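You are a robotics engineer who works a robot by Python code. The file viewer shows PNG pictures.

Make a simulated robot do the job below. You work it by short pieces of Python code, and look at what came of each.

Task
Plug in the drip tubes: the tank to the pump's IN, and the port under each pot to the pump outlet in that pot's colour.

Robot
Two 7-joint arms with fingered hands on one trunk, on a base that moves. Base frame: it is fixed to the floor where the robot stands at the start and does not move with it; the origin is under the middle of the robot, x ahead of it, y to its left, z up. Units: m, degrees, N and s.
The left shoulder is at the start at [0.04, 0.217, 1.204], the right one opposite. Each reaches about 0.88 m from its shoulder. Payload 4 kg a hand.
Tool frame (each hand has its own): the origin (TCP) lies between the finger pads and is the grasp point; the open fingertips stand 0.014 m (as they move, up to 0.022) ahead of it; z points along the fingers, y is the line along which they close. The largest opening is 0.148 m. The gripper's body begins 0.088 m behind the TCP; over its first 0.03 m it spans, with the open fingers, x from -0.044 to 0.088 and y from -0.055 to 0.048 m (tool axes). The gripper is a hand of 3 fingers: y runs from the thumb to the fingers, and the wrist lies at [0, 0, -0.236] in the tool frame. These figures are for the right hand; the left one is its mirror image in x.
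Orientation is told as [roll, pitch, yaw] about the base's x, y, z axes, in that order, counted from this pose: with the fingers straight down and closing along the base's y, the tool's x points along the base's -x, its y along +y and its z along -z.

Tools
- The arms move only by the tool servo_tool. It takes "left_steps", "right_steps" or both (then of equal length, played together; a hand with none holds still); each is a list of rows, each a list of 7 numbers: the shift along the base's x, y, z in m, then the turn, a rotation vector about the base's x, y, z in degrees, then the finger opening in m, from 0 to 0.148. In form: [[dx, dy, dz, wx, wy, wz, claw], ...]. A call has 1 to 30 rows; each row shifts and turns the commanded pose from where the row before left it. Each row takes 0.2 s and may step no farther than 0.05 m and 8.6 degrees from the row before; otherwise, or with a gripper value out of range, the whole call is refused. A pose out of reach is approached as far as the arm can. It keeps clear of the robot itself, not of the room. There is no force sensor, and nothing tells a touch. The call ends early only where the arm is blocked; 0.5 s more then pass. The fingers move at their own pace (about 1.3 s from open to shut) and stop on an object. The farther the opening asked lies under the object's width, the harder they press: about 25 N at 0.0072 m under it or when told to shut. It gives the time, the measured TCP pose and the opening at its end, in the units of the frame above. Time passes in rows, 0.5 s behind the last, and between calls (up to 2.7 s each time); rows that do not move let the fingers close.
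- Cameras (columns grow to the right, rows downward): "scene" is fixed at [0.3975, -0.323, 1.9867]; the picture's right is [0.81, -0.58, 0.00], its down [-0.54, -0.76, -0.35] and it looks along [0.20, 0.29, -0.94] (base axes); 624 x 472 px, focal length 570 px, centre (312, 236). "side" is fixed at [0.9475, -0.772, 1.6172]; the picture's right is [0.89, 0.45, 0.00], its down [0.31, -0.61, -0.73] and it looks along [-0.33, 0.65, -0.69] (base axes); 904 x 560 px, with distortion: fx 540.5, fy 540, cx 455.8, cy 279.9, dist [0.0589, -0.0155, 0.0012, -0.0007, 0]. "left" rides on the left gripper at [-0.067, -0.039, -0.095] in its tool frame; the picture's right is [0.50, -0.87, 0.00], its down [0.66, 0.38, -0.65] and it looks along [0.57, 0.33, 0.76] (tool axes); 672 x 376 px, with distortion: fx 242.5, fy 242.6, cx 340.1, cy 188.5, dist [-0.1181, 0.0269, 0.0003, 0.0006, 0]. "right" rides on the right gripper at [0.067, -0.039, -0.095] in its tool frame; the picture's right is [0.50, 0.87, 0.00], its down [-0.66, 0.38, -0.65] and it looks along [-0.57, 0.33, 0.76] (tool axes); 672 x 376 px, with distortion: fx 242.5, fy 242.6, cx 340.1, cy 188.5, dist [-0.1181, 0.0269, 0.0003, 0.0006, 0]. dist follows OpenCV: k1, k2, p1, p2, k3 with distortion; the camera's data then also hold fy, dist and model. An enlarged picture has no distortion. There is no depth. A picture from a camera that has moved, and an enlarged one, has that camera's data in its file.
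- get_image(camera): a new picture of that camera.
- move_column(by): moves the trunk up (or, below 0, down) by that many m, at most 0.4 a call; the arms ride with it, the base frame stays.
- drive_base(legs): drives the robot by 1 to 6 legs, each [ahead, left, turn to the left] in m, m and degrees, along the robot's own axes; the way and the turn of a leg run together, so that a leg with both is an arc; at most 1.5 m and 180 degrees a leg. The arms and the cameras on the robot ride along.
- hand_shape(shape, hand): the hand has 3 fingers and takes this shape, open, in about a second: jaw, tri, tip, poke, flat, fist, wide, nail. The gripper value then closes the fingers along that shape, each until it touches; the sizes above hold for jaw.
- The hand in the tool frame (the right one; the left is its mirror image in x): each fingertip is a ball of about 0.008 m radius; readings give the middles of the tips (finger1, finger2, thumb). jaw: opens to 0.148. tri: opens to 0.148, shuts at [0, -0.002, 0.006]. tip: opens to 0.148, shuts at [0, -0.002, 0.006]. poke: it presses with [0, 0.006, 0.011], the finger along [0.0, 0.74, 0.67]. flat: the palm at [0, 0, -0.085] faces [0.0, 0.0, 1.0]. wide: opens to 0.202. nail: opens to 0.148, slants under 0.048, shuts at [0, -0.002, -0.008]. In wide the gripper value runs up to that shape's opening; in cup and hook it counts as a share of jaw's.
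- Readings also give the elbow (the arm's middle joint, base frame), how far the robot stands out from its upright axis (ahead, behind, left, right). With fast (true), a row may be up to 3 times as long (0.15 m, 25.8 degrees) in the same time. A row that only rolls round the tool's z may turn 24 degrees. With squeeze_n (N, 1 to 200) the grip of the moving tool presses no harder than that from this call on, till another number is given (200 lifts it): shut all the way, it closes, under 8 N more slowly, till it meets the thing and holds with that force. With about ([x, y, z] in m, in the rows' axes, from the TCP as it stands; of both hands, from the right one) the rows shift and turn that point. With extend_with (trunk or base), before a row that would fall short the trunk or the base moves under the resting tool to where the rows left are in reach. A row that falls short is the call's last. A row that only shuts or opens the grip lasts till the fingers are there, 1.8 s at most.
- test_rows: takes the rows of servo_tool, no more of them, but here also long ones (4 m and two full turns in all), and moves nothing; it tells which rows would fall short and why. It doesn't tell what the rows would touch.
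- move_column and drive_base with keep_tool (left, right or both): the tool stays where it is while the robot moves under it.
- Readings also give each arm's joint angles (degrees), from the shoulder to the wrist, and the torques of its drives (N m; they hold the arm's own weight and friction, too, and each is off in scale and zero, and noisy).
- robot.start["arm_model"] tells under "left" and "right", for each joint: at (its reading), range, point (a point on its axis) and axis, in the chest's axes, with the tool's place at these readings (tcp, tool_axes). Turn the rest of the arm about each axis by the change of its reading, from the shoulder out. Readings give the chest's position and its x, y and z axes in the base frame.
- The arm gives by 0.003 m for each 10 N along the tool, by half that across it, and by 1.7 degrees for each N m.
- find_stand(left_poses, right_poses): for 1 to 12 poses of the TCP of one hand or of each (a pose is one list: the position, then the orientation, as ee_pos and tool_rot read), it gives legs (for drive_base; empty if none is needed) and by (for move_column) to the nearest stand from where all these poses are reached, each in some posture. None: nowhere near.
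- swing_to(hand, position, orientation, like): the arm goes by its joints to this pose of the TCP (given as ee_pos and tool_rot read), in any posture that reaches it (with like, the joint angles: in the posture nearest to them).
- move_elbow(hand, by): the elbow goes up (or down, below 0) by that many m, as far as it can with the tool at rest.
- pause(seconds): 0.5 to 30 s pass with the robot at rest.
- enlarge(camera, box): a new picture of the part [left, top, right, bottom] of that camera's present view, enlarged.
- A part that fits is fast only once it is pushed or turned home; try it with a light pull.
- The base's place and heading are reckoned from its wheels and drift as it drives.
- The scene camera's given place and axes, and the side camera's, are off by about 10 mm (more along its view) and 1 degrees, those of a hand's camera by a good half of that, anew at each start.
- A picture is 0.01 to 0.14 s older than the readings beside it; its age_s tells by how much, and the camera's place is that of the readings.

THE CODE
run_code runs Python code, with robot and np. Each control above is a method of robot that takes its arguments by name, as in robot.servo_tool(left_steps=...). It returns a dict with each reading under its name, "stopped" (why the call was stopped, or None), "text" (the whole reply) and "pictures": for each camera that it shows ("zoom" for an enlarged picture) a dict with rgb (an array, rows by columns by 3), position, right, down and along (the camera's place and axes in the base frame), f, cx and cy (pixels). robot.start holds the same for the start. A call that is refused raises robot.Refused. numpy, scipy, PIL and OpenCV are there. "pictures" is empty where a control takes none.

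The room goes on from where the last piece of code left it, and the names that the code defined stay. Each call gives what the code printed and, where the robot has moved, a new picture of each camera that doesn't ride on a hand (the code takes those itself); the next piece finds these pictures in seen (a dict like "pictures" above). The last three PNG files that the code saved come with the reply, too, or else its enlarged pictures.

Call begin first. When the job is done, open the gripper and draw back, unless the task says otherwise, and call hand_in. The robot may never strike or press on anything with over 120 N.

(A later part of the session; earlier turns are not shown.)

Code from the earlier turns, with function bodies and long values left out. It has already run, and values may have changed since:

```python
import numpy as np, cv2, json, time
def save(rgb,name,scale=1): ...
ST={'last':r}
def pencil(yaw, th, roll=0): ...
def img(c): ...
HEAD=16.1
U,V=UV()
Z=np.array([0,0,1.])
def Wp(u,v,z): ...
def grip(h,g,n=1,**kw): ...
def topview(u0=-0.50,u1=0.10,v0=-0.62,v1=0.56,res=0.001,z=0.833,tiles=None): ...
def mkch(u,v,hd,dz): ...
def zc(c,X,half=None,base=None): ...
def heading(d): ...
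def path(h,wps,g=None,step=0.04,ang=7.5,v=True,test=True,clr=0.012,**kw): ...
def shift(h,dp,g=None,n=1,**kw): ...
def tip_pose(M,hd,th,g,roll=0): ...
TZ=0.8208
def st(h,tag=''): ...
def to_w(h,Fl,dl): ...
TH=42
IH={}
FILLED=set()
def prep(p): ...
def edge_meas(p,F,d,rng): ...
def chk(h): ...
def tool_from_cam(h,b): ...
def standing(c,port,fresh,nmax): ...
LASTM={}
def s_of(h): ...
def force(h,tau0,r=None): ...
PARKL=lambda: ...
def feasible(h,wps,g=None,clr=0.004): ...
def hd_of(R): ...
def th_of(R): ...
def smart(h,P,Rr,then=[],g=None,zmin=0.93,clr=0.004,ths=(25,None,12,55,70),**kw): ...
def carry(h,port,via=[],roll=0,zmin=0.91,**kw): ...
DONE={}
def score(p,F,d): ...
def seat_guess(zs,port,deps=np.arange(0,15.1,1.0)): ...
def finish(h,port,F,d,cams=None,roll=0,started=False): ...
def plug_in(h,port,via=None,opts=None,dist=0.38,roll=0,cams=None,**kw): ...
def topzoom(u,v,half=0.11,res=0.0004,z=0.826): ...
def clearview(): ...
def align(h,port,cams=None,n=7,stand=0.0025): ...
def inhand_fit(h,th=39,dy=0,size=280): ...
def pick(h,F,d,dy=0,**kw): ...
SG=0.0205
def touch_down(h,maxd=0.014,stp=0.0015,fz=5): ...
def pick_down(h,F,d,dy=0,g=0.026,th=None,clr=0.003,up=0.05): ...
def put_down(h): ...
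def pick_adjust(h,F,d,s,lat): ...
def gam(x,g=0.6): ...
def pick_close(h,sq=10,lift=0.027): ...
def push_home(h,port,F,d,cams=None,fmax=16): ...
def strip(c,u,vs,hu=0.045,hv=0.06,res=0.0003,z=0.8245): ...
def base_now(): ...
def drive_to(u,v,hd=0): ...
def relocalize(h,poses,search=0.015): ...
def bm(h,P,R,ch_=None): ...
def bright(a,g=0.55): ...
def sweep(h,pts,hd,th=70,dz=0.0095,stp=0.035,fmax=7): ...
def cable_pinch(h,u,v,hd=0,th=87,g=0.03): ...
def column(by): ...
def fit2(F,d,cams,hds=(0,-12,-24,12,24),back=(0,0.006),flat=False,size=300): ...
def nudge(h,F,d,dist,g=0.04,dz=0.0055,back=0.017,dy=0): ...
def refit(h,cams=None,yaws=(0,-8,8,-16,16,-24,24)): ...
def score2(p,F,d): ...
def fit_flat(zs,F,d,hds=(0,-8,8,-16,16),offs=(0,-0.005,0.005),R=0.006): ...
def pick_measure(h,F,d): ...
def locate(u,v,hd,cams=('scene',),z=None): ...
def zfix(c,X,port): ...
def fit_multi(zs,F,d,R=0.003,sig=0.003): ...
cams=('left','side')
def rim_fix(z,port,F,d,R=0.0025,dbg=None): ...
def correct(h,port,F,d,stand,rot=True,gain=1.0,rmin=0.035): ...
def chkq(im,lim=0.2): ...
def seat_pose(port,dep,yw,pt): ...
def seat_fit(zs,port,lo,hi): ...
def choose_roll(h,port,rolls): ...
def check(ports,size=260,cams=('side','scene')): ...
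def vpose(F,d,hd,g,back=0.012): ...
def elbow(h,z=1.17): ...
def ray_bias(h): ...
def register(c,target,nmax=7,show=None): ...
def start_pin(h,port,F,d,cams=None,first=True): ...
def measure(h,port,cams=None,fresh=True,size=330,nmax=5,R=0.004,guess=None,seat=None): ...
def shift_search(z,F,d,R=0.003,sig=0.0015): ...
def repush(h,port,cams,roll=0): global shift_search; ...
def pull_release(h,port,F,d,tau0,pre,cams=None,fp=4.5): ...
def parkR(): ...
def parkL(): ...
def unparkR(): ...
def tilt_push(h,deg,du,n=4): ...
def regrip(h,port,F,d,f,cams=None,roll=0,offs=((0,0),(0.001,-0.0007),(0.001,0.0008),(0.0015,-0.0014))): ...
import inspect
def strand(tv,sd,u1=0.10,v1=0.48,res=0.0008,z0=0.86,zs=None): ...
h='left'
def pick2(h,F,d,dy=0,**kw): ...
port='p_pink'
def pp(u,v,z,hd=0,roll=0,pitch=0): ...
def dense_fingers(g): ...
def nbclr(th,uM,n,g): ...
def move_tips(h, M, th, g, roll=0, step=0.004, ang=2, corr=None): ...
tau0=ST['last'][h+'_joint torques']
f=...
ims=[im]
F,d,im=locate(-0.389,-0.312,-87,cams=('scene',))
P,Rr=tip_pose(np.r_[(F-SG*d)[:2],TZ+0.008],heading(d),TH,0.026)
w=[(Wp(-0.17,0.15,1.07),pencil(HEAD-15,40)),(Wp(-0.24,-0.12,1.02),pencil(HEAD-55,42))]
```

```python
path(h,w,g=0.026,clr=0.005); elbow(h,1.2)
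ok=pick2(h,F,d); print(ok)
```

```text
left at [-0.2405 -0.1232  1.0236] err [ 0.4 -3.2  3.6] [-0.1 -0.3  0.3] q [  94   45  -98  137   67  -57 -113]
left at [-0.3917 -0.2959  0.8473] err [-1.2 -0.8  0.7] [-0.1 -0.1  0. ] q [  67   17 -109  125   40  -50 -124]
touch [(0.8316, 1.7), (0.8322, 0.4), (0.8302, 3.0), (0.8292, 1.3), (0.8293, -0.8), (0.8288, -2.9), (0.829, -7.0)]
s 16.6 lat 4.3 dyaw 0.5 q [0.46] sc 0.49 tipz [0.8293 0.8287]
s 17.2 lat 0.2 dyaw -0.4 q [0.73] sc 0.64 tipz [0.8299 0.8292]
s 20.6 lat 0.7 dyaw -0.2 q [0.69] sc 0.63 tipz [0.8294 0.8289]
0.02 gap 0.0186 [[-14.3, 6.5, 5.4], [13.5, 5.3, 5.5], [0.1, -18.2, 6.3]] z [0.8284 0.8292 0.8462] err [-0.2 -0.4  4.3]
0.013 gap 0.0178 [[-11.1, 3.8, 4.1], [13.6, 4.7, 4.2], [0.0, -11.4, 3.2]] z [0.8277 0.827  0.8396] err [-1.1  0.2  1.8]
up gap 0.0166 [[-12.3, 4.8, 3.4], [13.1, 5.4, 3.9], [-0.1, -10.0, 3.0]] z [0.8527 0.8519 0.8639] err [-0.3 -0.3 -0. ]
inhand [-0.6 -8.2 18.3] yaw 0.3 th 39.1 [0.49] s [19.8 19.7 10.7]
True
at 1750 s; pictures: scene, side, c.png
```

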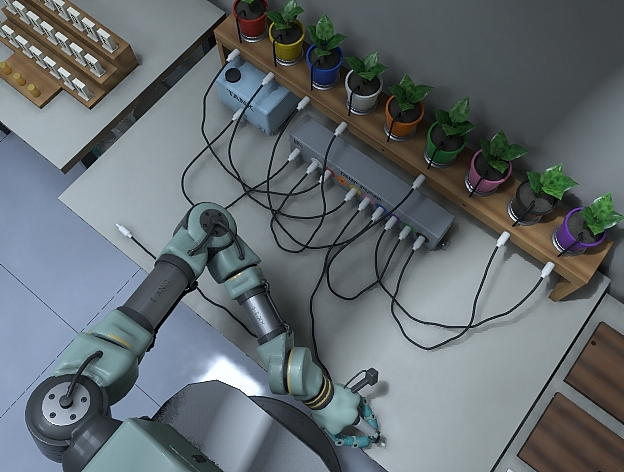

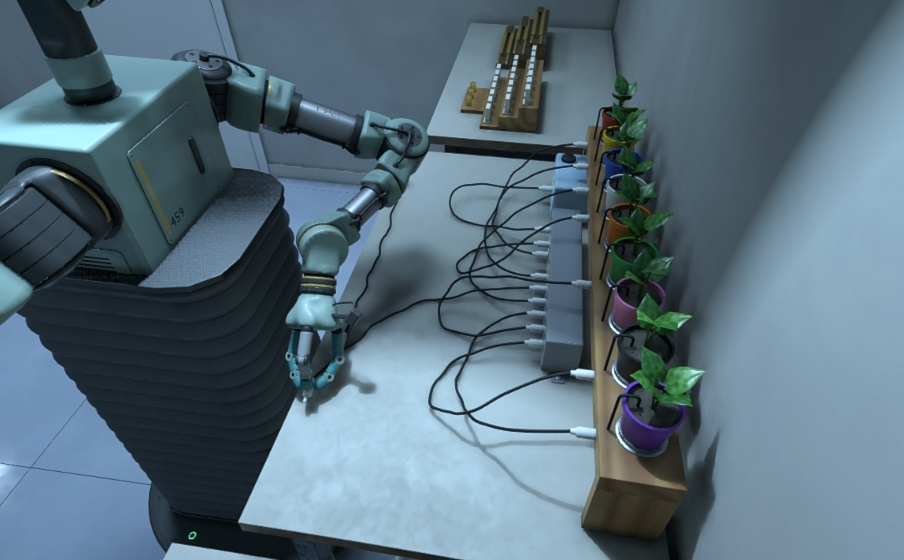

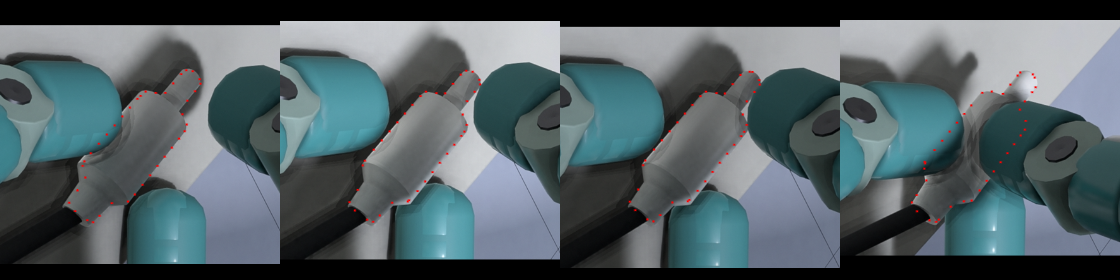

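```python
port='s_pink'
w=[pp(-0.35,-0.30,0.90,-80),pp(-0.25,-0.28,0.96,-58),pp(-0.13,-0.24,0.995,-28,-5)]
print(feasible(h,w,None,0.004))
path(h,w,step=0.025,ang=5,clr=0.004); st(h)
ROLL=choose_roll(h,port,[-10,-18,-25])
```

```text
(True, 'every row is in reach')
left at [-0.1483 -0.2326  1.0024] err [-0.6 -1.7  2.1] [ 0.3 -0.1  0.2] q [ 81  18 -90 117  58 -87 -74]
 gap 0.0161 [[-12.3, 4.8, 3.4], [13.1, 5.4, 3.9], [-0.1, -10.0, 3.0]] z [0.9955 0.9968 1.0082] err [-0.6 -1.7  2.1]
-10 every row is in reach
at 1754 s; pictures: scene, side
```

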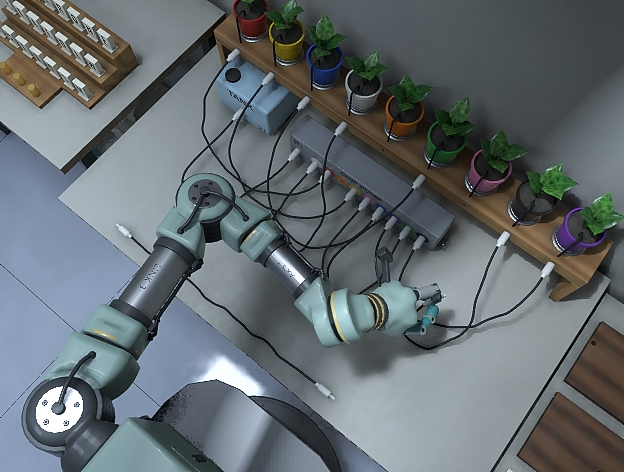

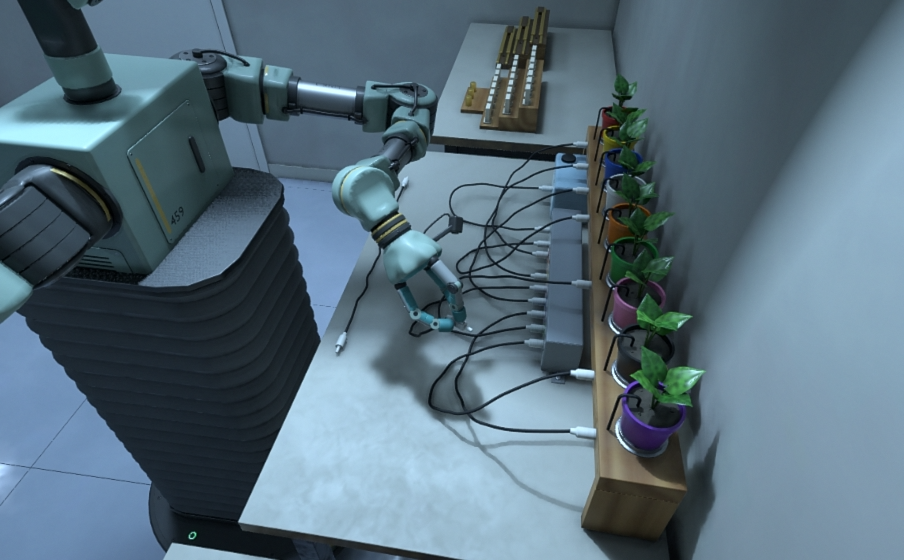

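```python
carry(h,port,roll=ROLL,ths=(None,))
F,d,im=measure(h,port,cams,size=400,R=0.005); save(im,'a.png')
z=zc('side',Wp(-0.06,-0.12,0.90),130); save(z['rgb'],'b.png')
```

```text
left at [ 0.0291 -0.1776  0.9624] err [-0.7 -2.1 -0.4] [ 0.3 -0.1  0.3] q [ 78   9 -87  77  51 -78 -74]
 gap 0.0177 [[-12.0, 5.6, 3.6], [13.1, 5.4, 3.9], [-0.6, -10.3, 2.4]] z [0.9539 0.9581 0.9687] err [-0.7 -2.1 -0.4]
>> tip [-7.  -4.3 -0.1] yaw 0.1 pitch -0.2 [0.36 0.46] IH [ 0.5 -7.5 20.6] [ 0.   -0.63  0.78]  rim [ 0. -0.] 0.40 1.00
at 1757 s; pictures: scene, side, a.png, b.png
```

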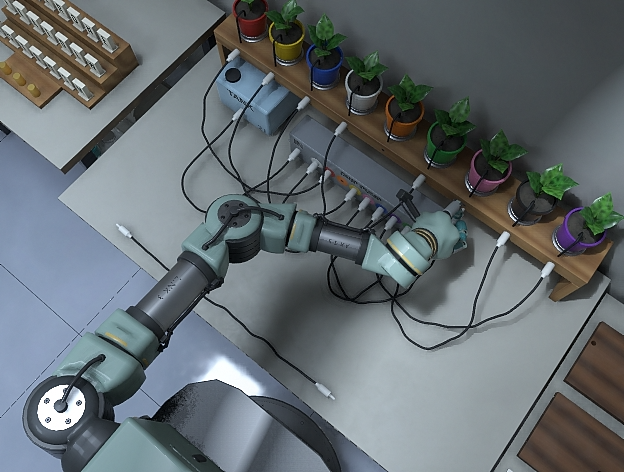

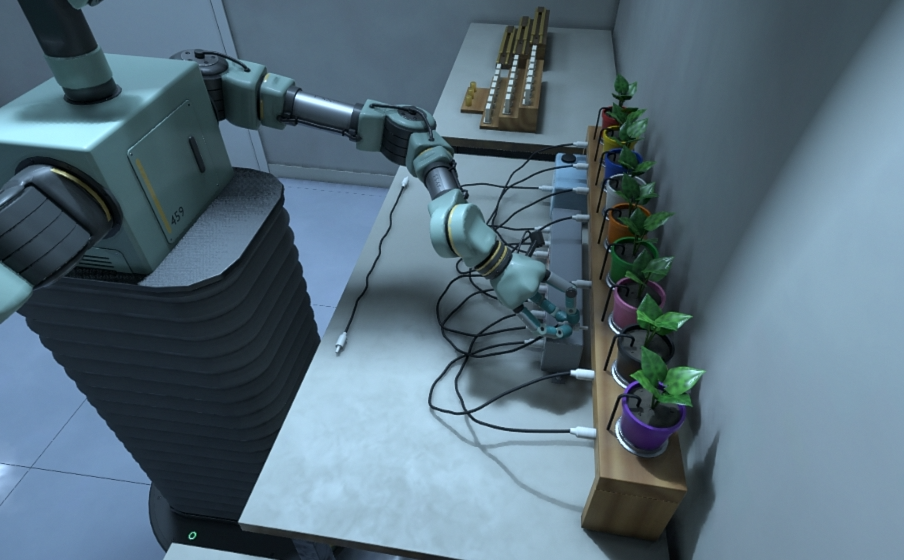

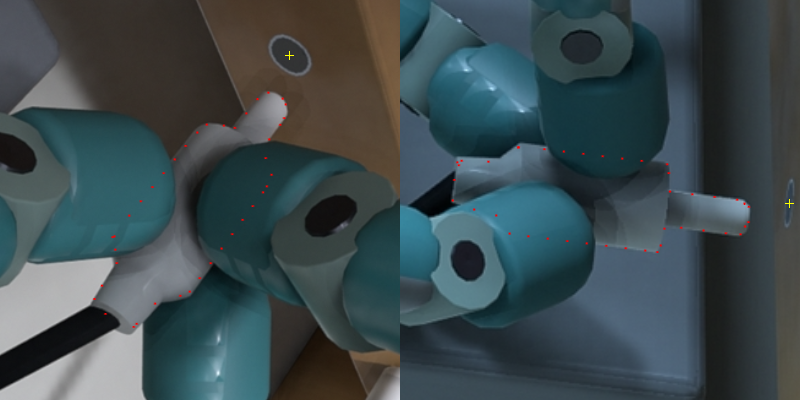

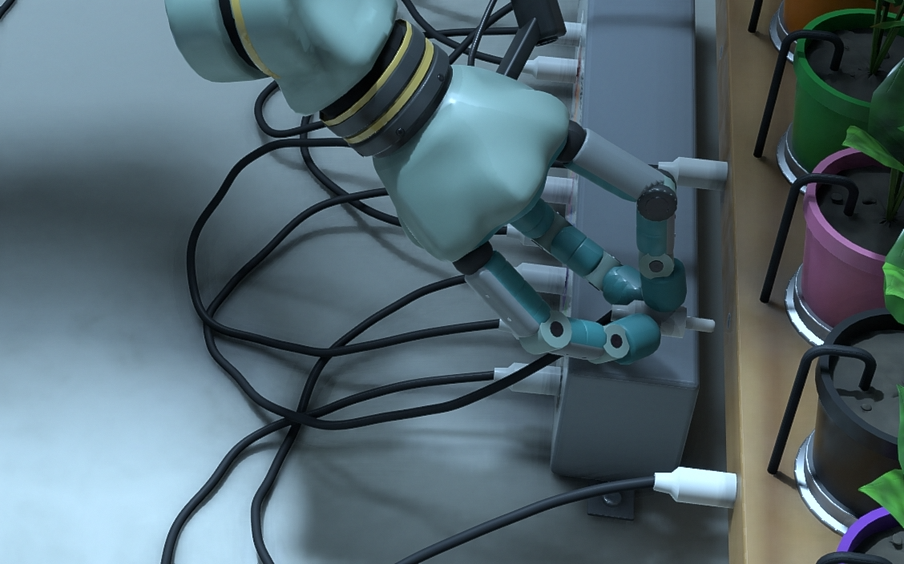

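```python
save(zc('side',Wp(-0.02,-0.18,0.93),55)['rgb'],'a.png'); save(img(h)['rgb'],'b.png',1.5); save(zc('scene',Wp(-0.14,-0.12,0.86),70)['rgb'],'c.png',1.3)
```

```text
at 1757 s; pictures: a.png, b.png, c.png
```

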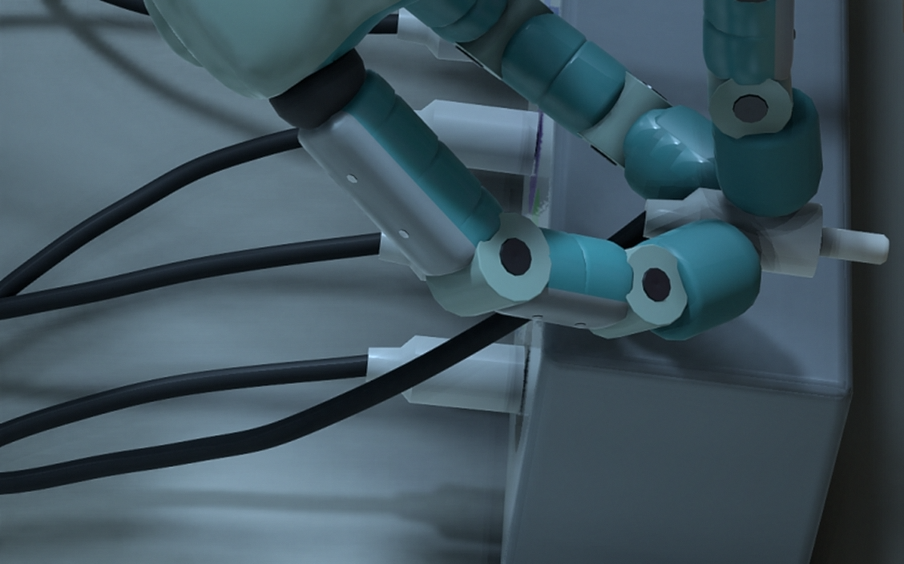

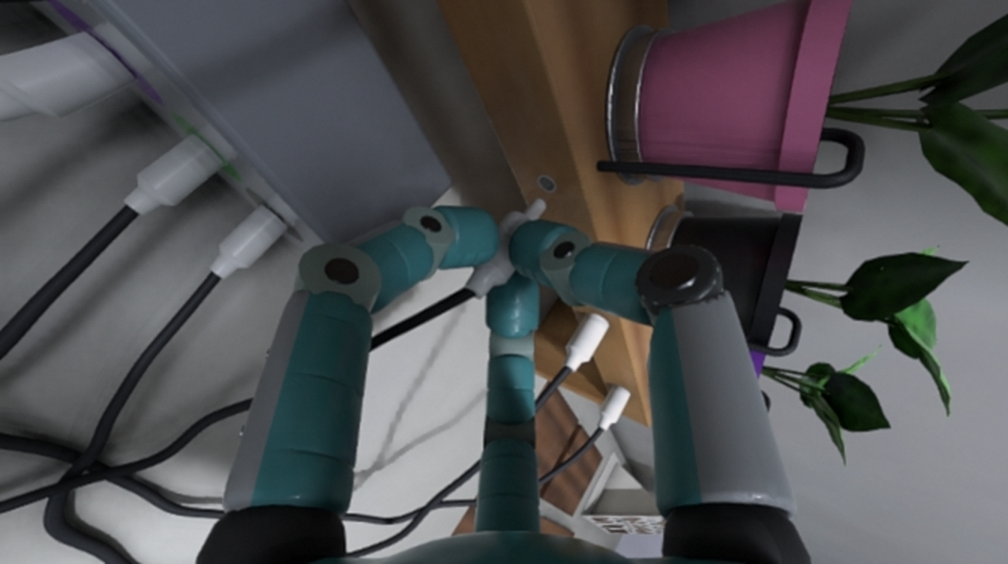

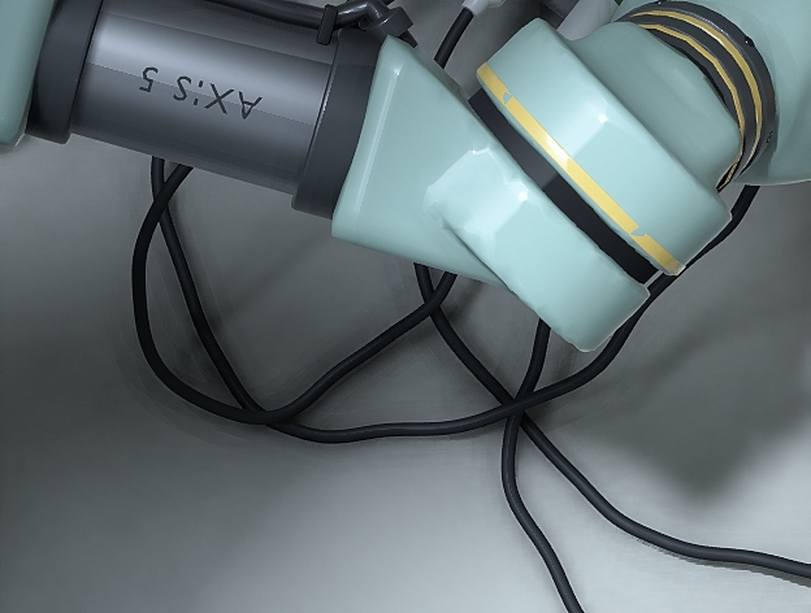

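```python
def kink_views():
    Fw,dw=to_w(h,*IH[h]); a=zc('side',Fw-0.05*dw-0.01*Z,60)['rgb']; b=zc('left',Fw-0.04*dw,130)['rgb']
    return np.vstack([cv2.resize(a,(452,282)),cv2.resize(b,(452,int(452*b.shape[0]/b.shape[1])))])
ims=[]
for r in (-10,-50,20):
    w=[pp(-0.01,-0.19,1.0,0,r)]; ok,m=feasible(h,w,None,0.004); print(r,ok,m)
    if ok: path(h,w,step=0.015,ang=5,clr=0.004); st(h); ims.append(kink_views())
save(np.hstack(ims),'a.png')
```

```text
-10 True every row is in reach
left at [-0.0323 -0.1901  1.0084] err [-1.  -2.1  1.6] [0.2 0.3 0.3] q [ 80  11 -85  94  59 -96 -61]
 gap 0.0162 [[-12.0, 5.6, 3.6], [13.1, 5.4, 3.9], [-0.1, -9.5, 3.5]] z [0.9999 1.0041 1.0135] err [-1.  -2.1  1.6]
-50 True every row is in reach
left at [-0.0314 -0.1854  1.005 ] err [-0.3 -1.2  0.9] [0.1 0.1 0.4] q [ 65  23 -73 101  36 -61 -52]
 gap 0.0166 [[-11.6, 2.8, 3.6], [12.7, 3.6, 3.7], [-0.9, -9.4, 2.6]] z [0.9933 1.0114 1.008 ] err [-0.3 -1.2  0.9]
20 True every row is in reach
left at [-0.0303 -0.192   1.0083] err [0.5 0.1 1.6] [ 0.5 -0.4  0.2] q [  85   -1  -94   82   70 -115  -68]
 gap 0.017 [[-13.1, 3.5, 3.2], [12.7, 3.6, 3.7], [-0.9, -9.4, 2.6]] z [1.0084 0.9991 1.014 ] err [0.5 0.1 1.6]
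at 1765 s; pictures: scene, side, a.png
```

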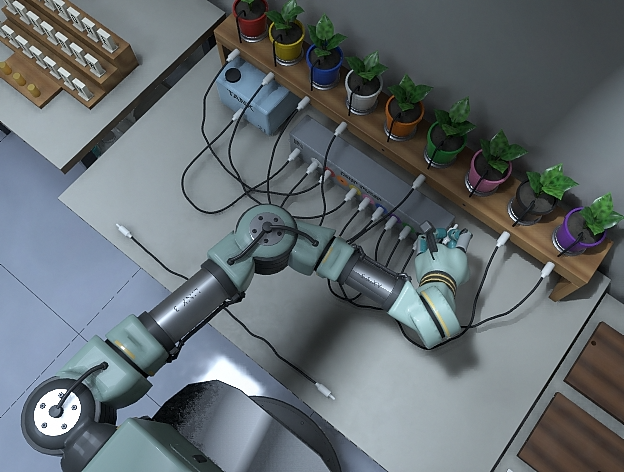

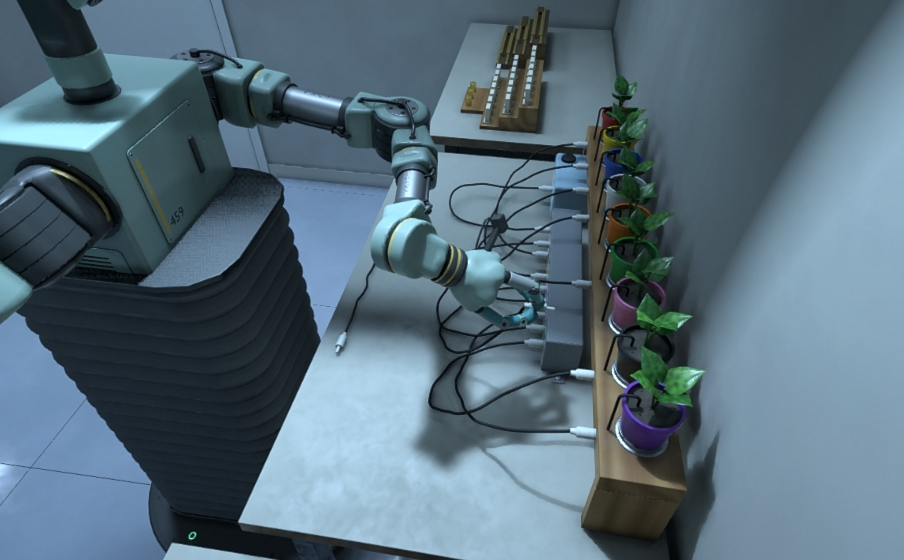

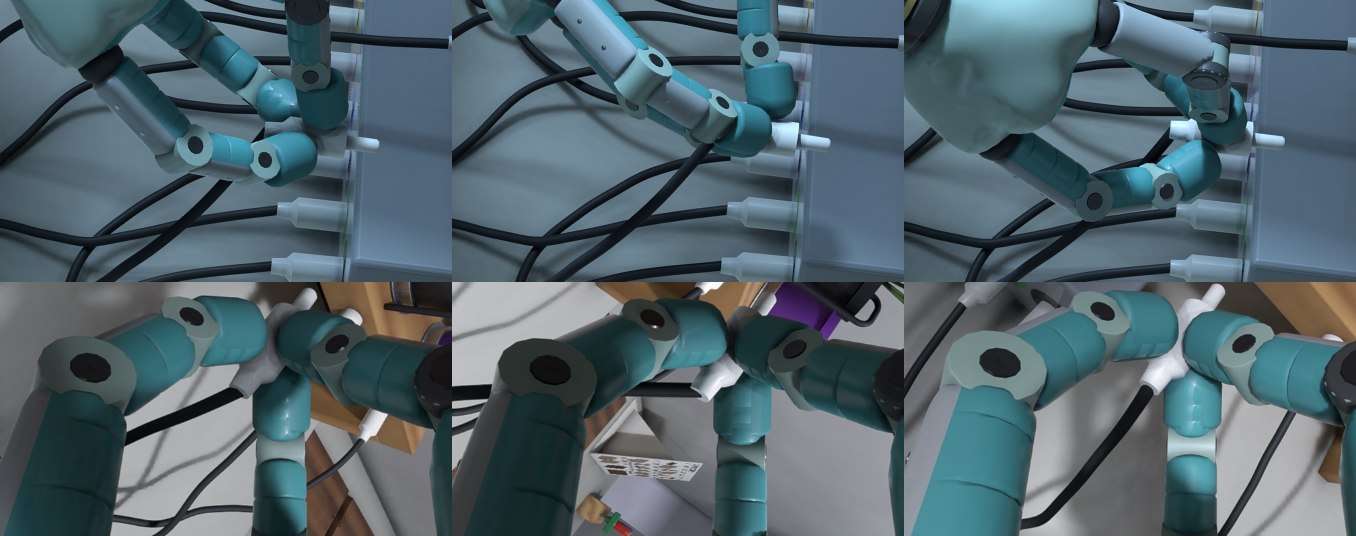

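```python
ims=[]
for r,pt in ((-10,0),(-10,25),(-10,48),(-10,20),(-10,0)):
    w=[pp(-0.02,-0.19,1.0,0,r,pt)]; ok,m=feasible(h,w,None,0.004); print(r,pt,ok,m)
    if ok: path(h,w,step=0.015,ang=4,clr=0.004,v=False); st(h); ims.append(kink_views())
save(np.hstack(ims[1:]),'a.png')
```

```text
-10 0 True every row is in reach
 gap 0.0167 [[-12.4, 3.9, 3.7], [12.7, 3.6, 3.7], [-0.9, -9.4, 2.6]] z [1.0011 1.0056 1.014 ] err [ 1.1 -0.3  1.7]
-10 25 True every row is in reach
 gap 0.017 [[-12.3, 4.4, 4.0], [12.7, 3.6, 3.7], [0.2, -7.9, 1.8]] z [0.9912 0.996  1.0055] err [ 0.  -1.3  0.9]
-10 48 True every row is in reach
 gap 0.017 [[-12.3, 4.4, 4.0], [12.8, 5.0, 4.3], [0.2, -7.9, 1.8]] z [0.985  0.9874 0.9982] err [0.2 0.1 1. ]
-10 20 True every row is in reach
 gap 0.0168 [[-12.3, 4.4, 4.0], [13.5, 3.9, 3.9], [0.2, -7.9, 1.8]] z [0.9929 0.9977 1.0072] err [ 1.1 -0.   1. ]
-10 0 True every row is in reach
 gap 0.0169 [[-13.1, 4.1, 4.4], [12.9, 4.0, 4.1], [0.2, -7.9, 1.8]] z [1.0002 1.0049 1.0133] err [-0.2 -1.1  1.5]
at 1774 s; pictures: scene, side, a.png
```

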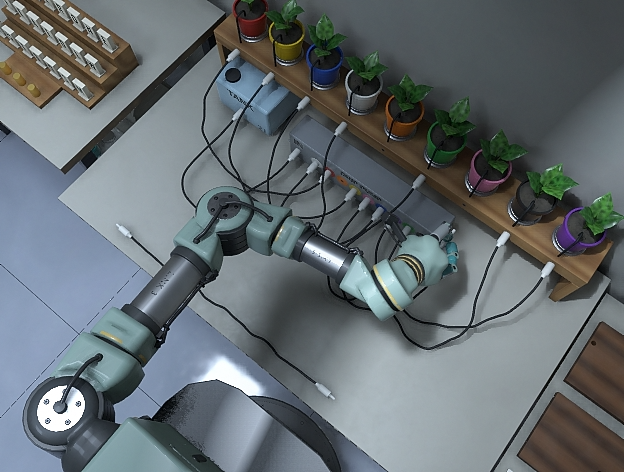

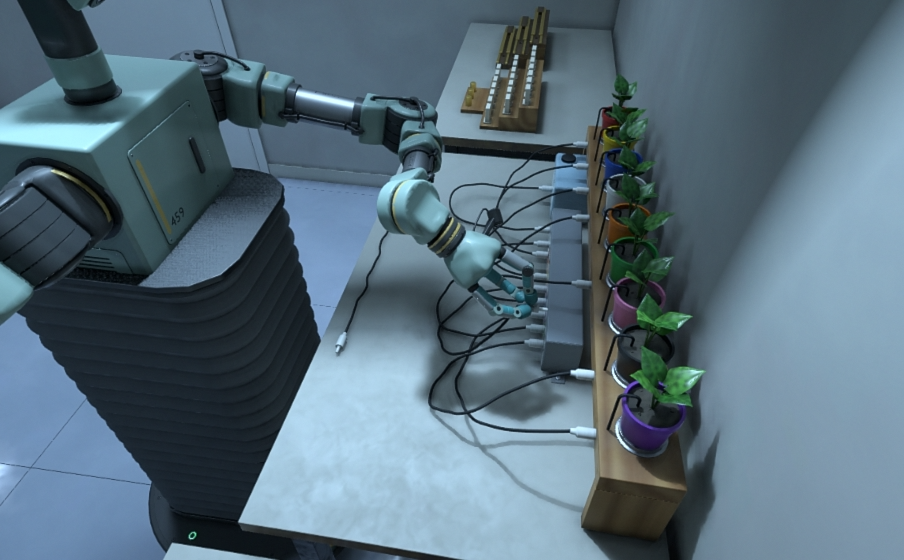

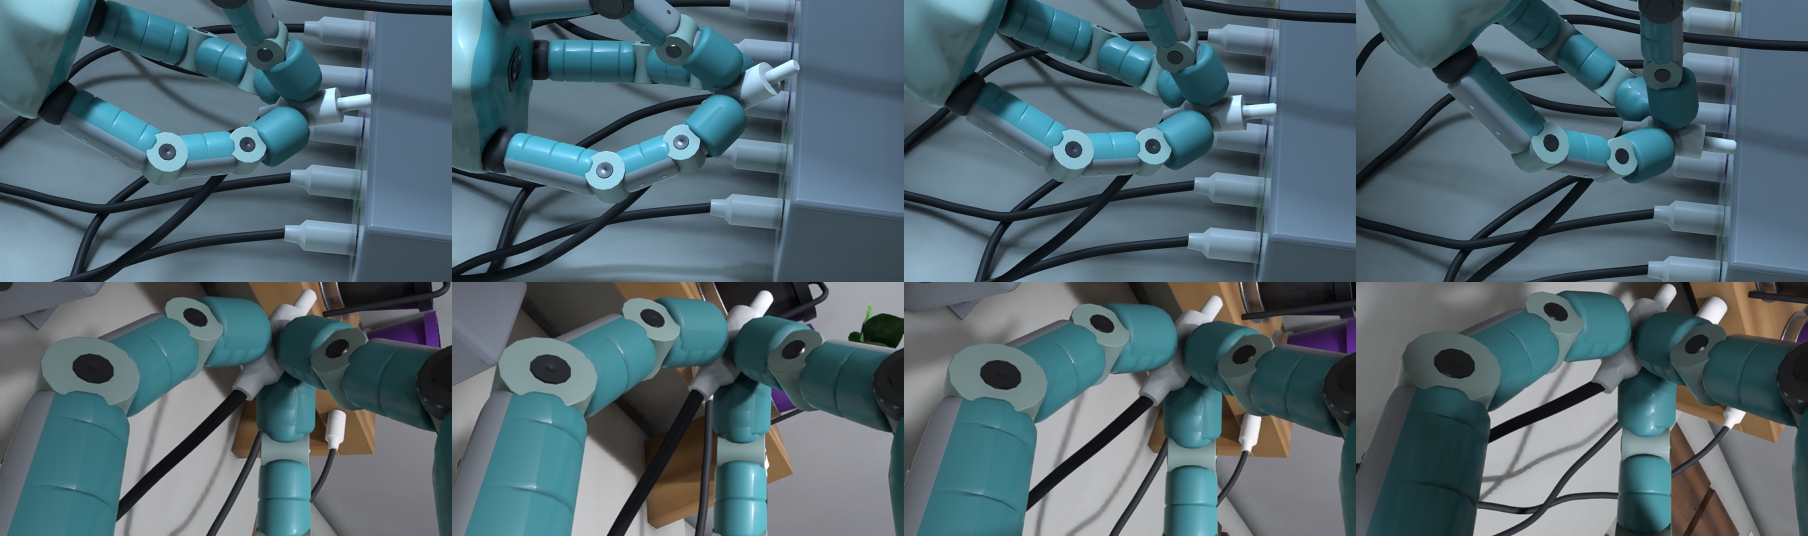

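```python
im,q=inhand_fit(h,39,0)
carry(h,port,roll=ROLL,ths=(None,))
F,d,im=align(h,port,cams); save(im,'a.png'); st(h)
```

```text
inhand [-1.8 -7.1 18.3] yaw -0.2 th 34.9 [0.45] s [17.7 18.  13. ]
left at [ 0.0295 -0.1764  0.9613] err [ 0.8 -0.2  1.4] [ 0.  -0.1  0.1] q [ 75  10 -86  80  44 -78 -71]
 gap 0.0169 [[-12.6, 4.1, 4.0], [11.3, 2.9, 3.7], [0.3, -7.5, 0.3]] z [0.9535 0.9588 0.9672] err [ 0.8 -0.2  1.4]
>> tip [-7.4 -3.2 -0.9] yaw 0.2 pitch 0.7 [0.34 0.32] IH [-0.3 -6.3 21.1] [-0.01 -0.58  0.81]  rim [ 0. -0.] 0.42 1.00
>> tip [-2.8 -0.6 -0.5] yaw 0.2 pitch 0.7 [0.39 0.36] IH [-0.4 -6.1 21.2] [-0.01 -0.58  0.81]  rim [-0.  0.] 0.36 0.74
 gap 0.0169 [[-12.6, 4.1, 4.0], [11.3, 2.9, 3.7], [0.3, -7.5, 0.3]] z [0.9556 0.9609 0.9693] err [1.  0.3 2.6]
at 1777 s; pictures: scene, side, a.png
```

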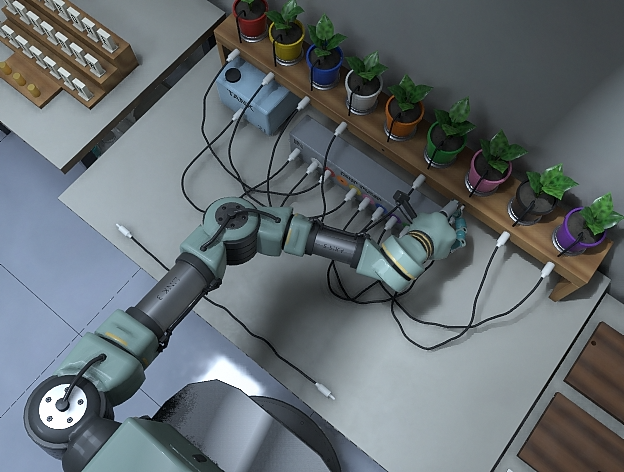

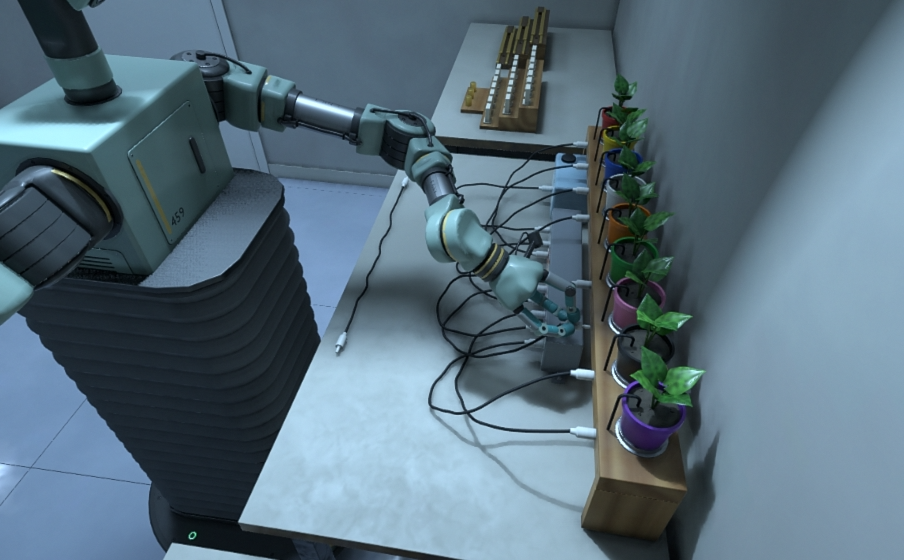

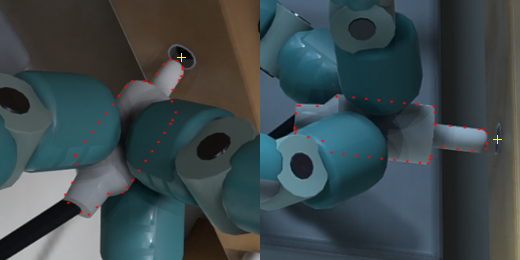

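```python
finish(h,port,F,d,cams,roll=ROLL)
save(zc('side',Wp(-0.04,-0.16,0.92),90)['rgb'],'a.png')
```

```text
>> seat depth 4.2 yaw 0.0 pitch 0.0 [0.3  0.49] camshift [ 0.9  1.6 -0.9] IH [-0.1 -4.8 20.3] [-0.01 -0.57  0.82]
force [ 3.2 -0.4 -1.1]
force [ 4.5 -0.2 -0.6]
>> seat depth 7.9 yaw -1.5 pitch 3.0 [0.27 0.42] camshift [ 1.   2.  -1.1] IH [ 0.3 -5.3 21.1] [ 0.03 -0.61  0.79]
ray bias 3.6 (ex 0.3 en 3.7)
>> seat depth 8.1 yaw 0.0 pitch 0.0 [0.5  0.52] camshift [ 0.8  1.2 -0.5] IH [ 0.2 -5.  21.5] [-0.01 -0.57  0.82]
regrip gap 0.0112 [[-11.2, 5.4, 5.7], [12.6, 7.2, 6.5], [0.1, -11.3, 4.5]] z [0.9522 0.9545 0.9681] err [-0.4 -0.3  3.3]
>> seat depth 8.2 yaw 0.0 pitch -3.0 [0.31 0.39] camshift [ 0.9  1.2 -0.5] IH [ 0.5 -7.2 20.7] [-0.01 -0.55  0.83]
s [19.3 19.9 11.2]
>> seat depth 8.2 yaw 0.7 pitch -0.7 [0.46 0.55] camshift [ 0.3  0.8 -0.6] IH [ 0.4 -8.1 19.3] [-0.02 -0.59  0.81]
regrip gap 0.0212 [[-12.1, 4.9, 3.1], [13.6, 5.6, 4.3], [0.1, -10.9, 1.7]] z [0.954  0.957  0.9693] err [-0.4 -0.2  3.3]
>> seat depth 8.1 yaw -1.5 pitch -3.0 [0.32 0.4 ] camshift [-0.5  0.5 -0.9] IH [ 0.4 -8.  19.1] [ 0.01 -0.56  0.83]
s [20.6 19.8 12.8]
force [ 8.8 -1.7 -0.8]
>> seat depth 13.7 yaw 0.0 pitch 0.0 [0.31 0.33] camshift [-0.6  1.2 -1.6] IH [-0.3 -7.  17.3] [-0.01 -0.61  0.8 ]
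s [19.4 19.7 10.4]
force [17.6 -3.9 -3.4]
>> seat depth 14.0 yaw 0.7 pitch 0.0 [0.33 0.33] camshift [-0.2  1.9 -1.9] IH [-0.2 -6.1 17.1] [-0.02 -0.61  0.79]
s [19.5 20.7 12.1]
pull force [-6.9  3.2 -1.6]
>> seat depth 13.8 yaw 1.5 pitch -3.5 [0.2  0.34] camshift [ 0.1  0.8 -0.7] IH [ 0.4 -7.8 18.9] [-0.05 -0.55  0.83]
>> seat depth 13.8 yaw 0.8 pitch -2.0 [0.31 0.73] camshift [1.1 0.2 0.6] IH [-1.7 16.1 69.4] [-0.03 -0.58  0.82]
at 1798 s; pictures: scene, side, b.png, a.png
```

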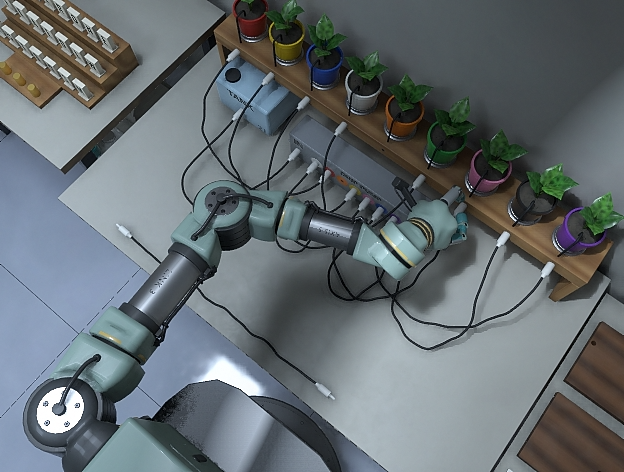

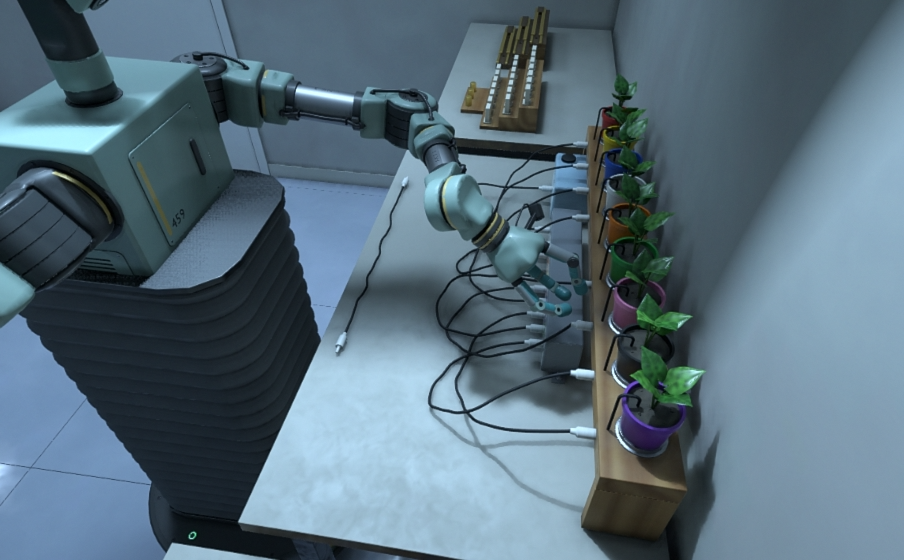

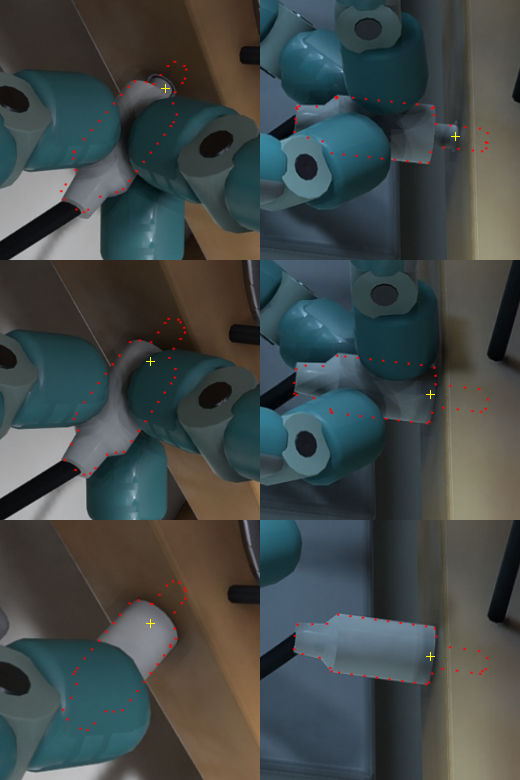

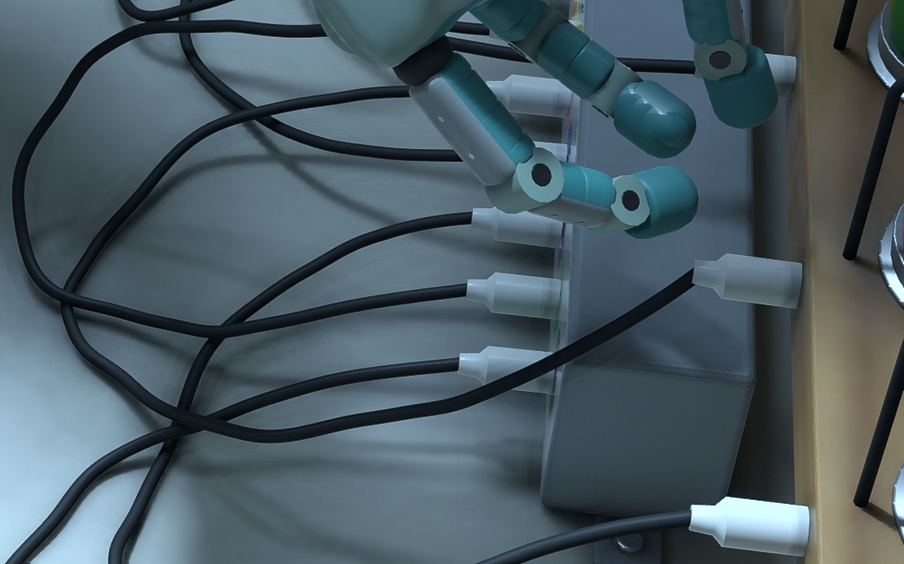

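```python
parkL()
im=check(['s_pink','p_pink','s_green','p_green']); save(im,'b.png')
save(topview(-0.43,0.10,-0.45,0.48,res=0.0008,z=0.86),'a.png')
zside=zc('side',Wp(-0.08,0.10,0.88),90); save(zside['rgb'],'c.png')
```

```text
left at [-0.2211  0.4493  1.1025] err [-0.9 -1.   2.5] [ 0.2 -0.5  0.3] q [  83   98  -73  103  100  -61 -151]
s_pink [13.7  0.7 -2. ] fit [14.    0.06  0.26] [0.49 0.5 ]
p_pink [14.5  0.8  0.5] fit [14.37  0.03 -0.09] [0.54 0.5 ]
s_green [14.  0.  0.] fit [14.16  0.17  0.16] [0.47 0.4 ]
p_green [14.5  0.   2. ] fit [14.26  0.18  0.12] [0.46 0.38]
at 1804 s; pictures: scene, side, b.png, a.png, c.png
```

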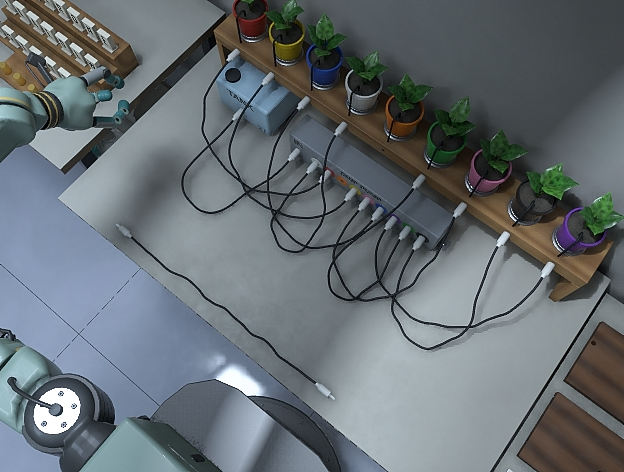

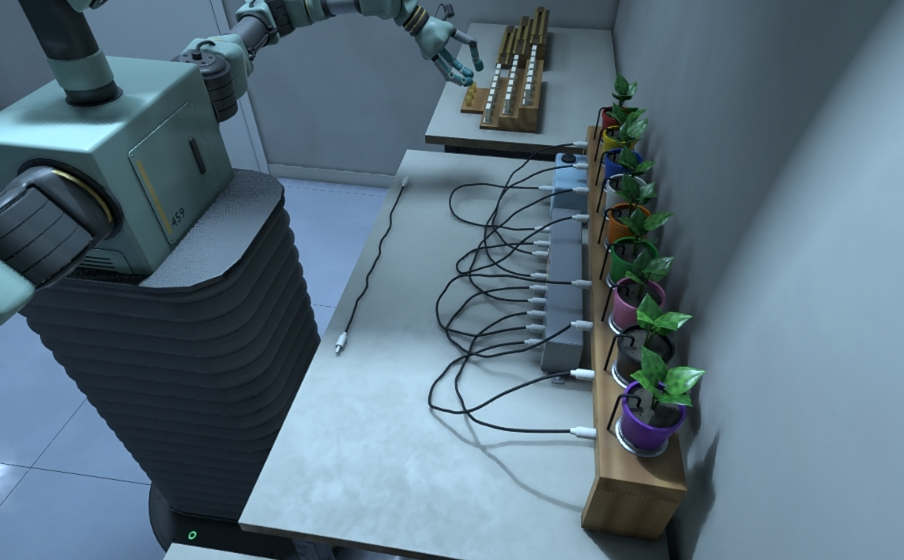

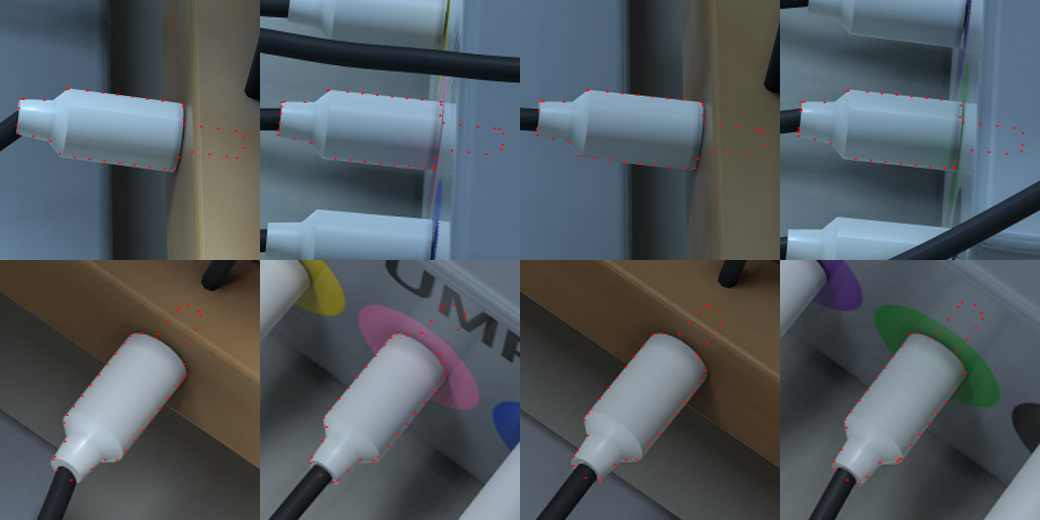

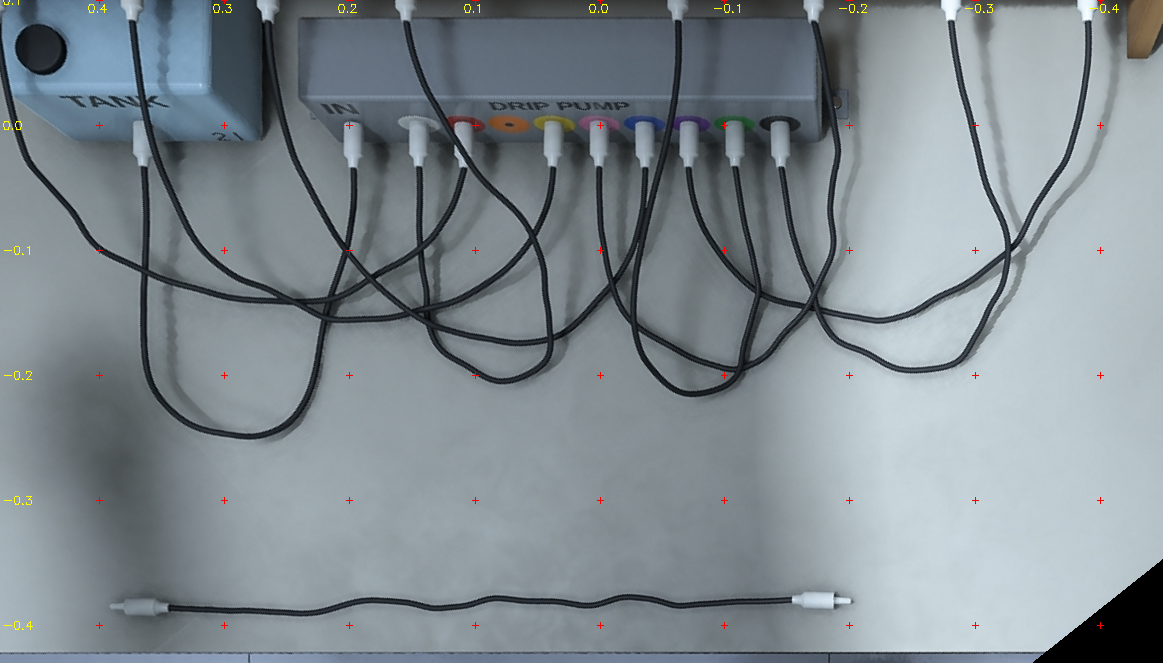

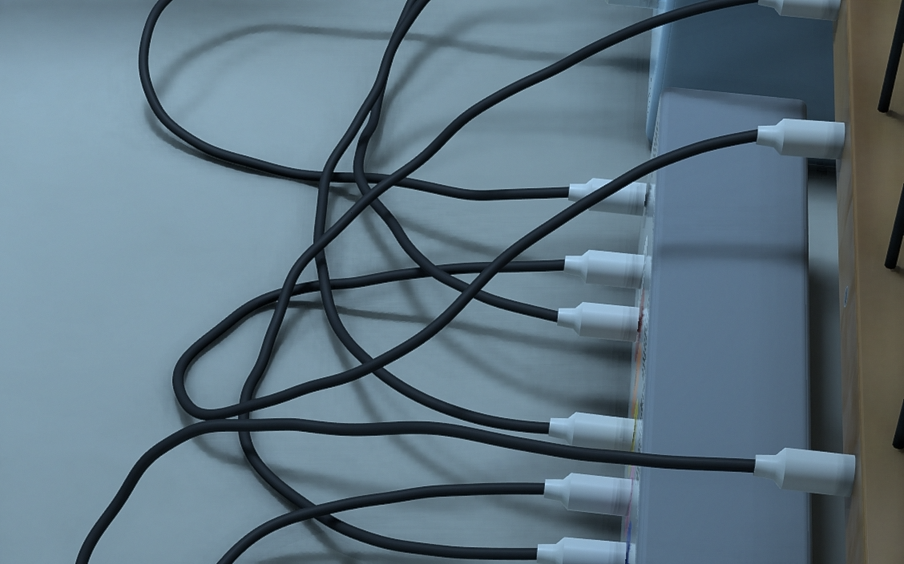

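```python
def tp(u,v,z,th=65,hd=0,g=0.0): return tip_pose(Wp(u,v,z),HEAD+hd,th,g)
w=[(Wp(-0.15,0.15,1.06),pencil(HEAD-5,50)),tp(-0.09,0.018,0.97),tp(-0.09,0.018,0.88)]
print(feasible(h,w+[tp(-0.09,0.18,0.885)],0.0,0.005))
path(h,w[:2],g=0.0,clr=0.005,squeeze_n=10) if 'squeeze_n' in inspect.signature(path).parameters else path(h,w[:2],g=0.0,clr=0.005)
path(h,w[2:],step=0.02,clr=0.005); st(h)
tau0=ST['last'][h+'_joint torques']; ims=[]
for v in (0.07,0.12):
    path(h,[tp(-0.09,v,0.881)],step=0.012,clr=0.005,v=False); print(force(h,tau0))
    ims.append(zc('side',Wp(-0.10,0.12,0.88),90)['rgb'])
save(ims[0],'a.png'); save(ims[1],'b.png')
```

```text
(True, 'every row is in reach')
left at [-0.0883  0.0174  0.9802] err [ 0.7 -0.5  3.1] [ 0.5 -0.1 -0. ] q [ 88  36 -88 102  95 -97 -84]
left at [-0.0886  0.0173  0.8896] err [ 0.4 -0.6  2.5] [ 0.6 -0.1 -0.1] q [ 77  35 -89  99  81 -90 -86]
 gap 0.0002 [[-5.7, 3.8, 5.4], [5.8, 3.8, 6.0], [-0.4, -5.6, 5.6]] z [0.8831 0.8825 0.8869] err [ 0.4 -0.6  2.5]
[-0.8  0.5  0.9]
[-0.7  0.3  0.8]
at 1812 s; pictures: scene, side, a.png, b.png
```

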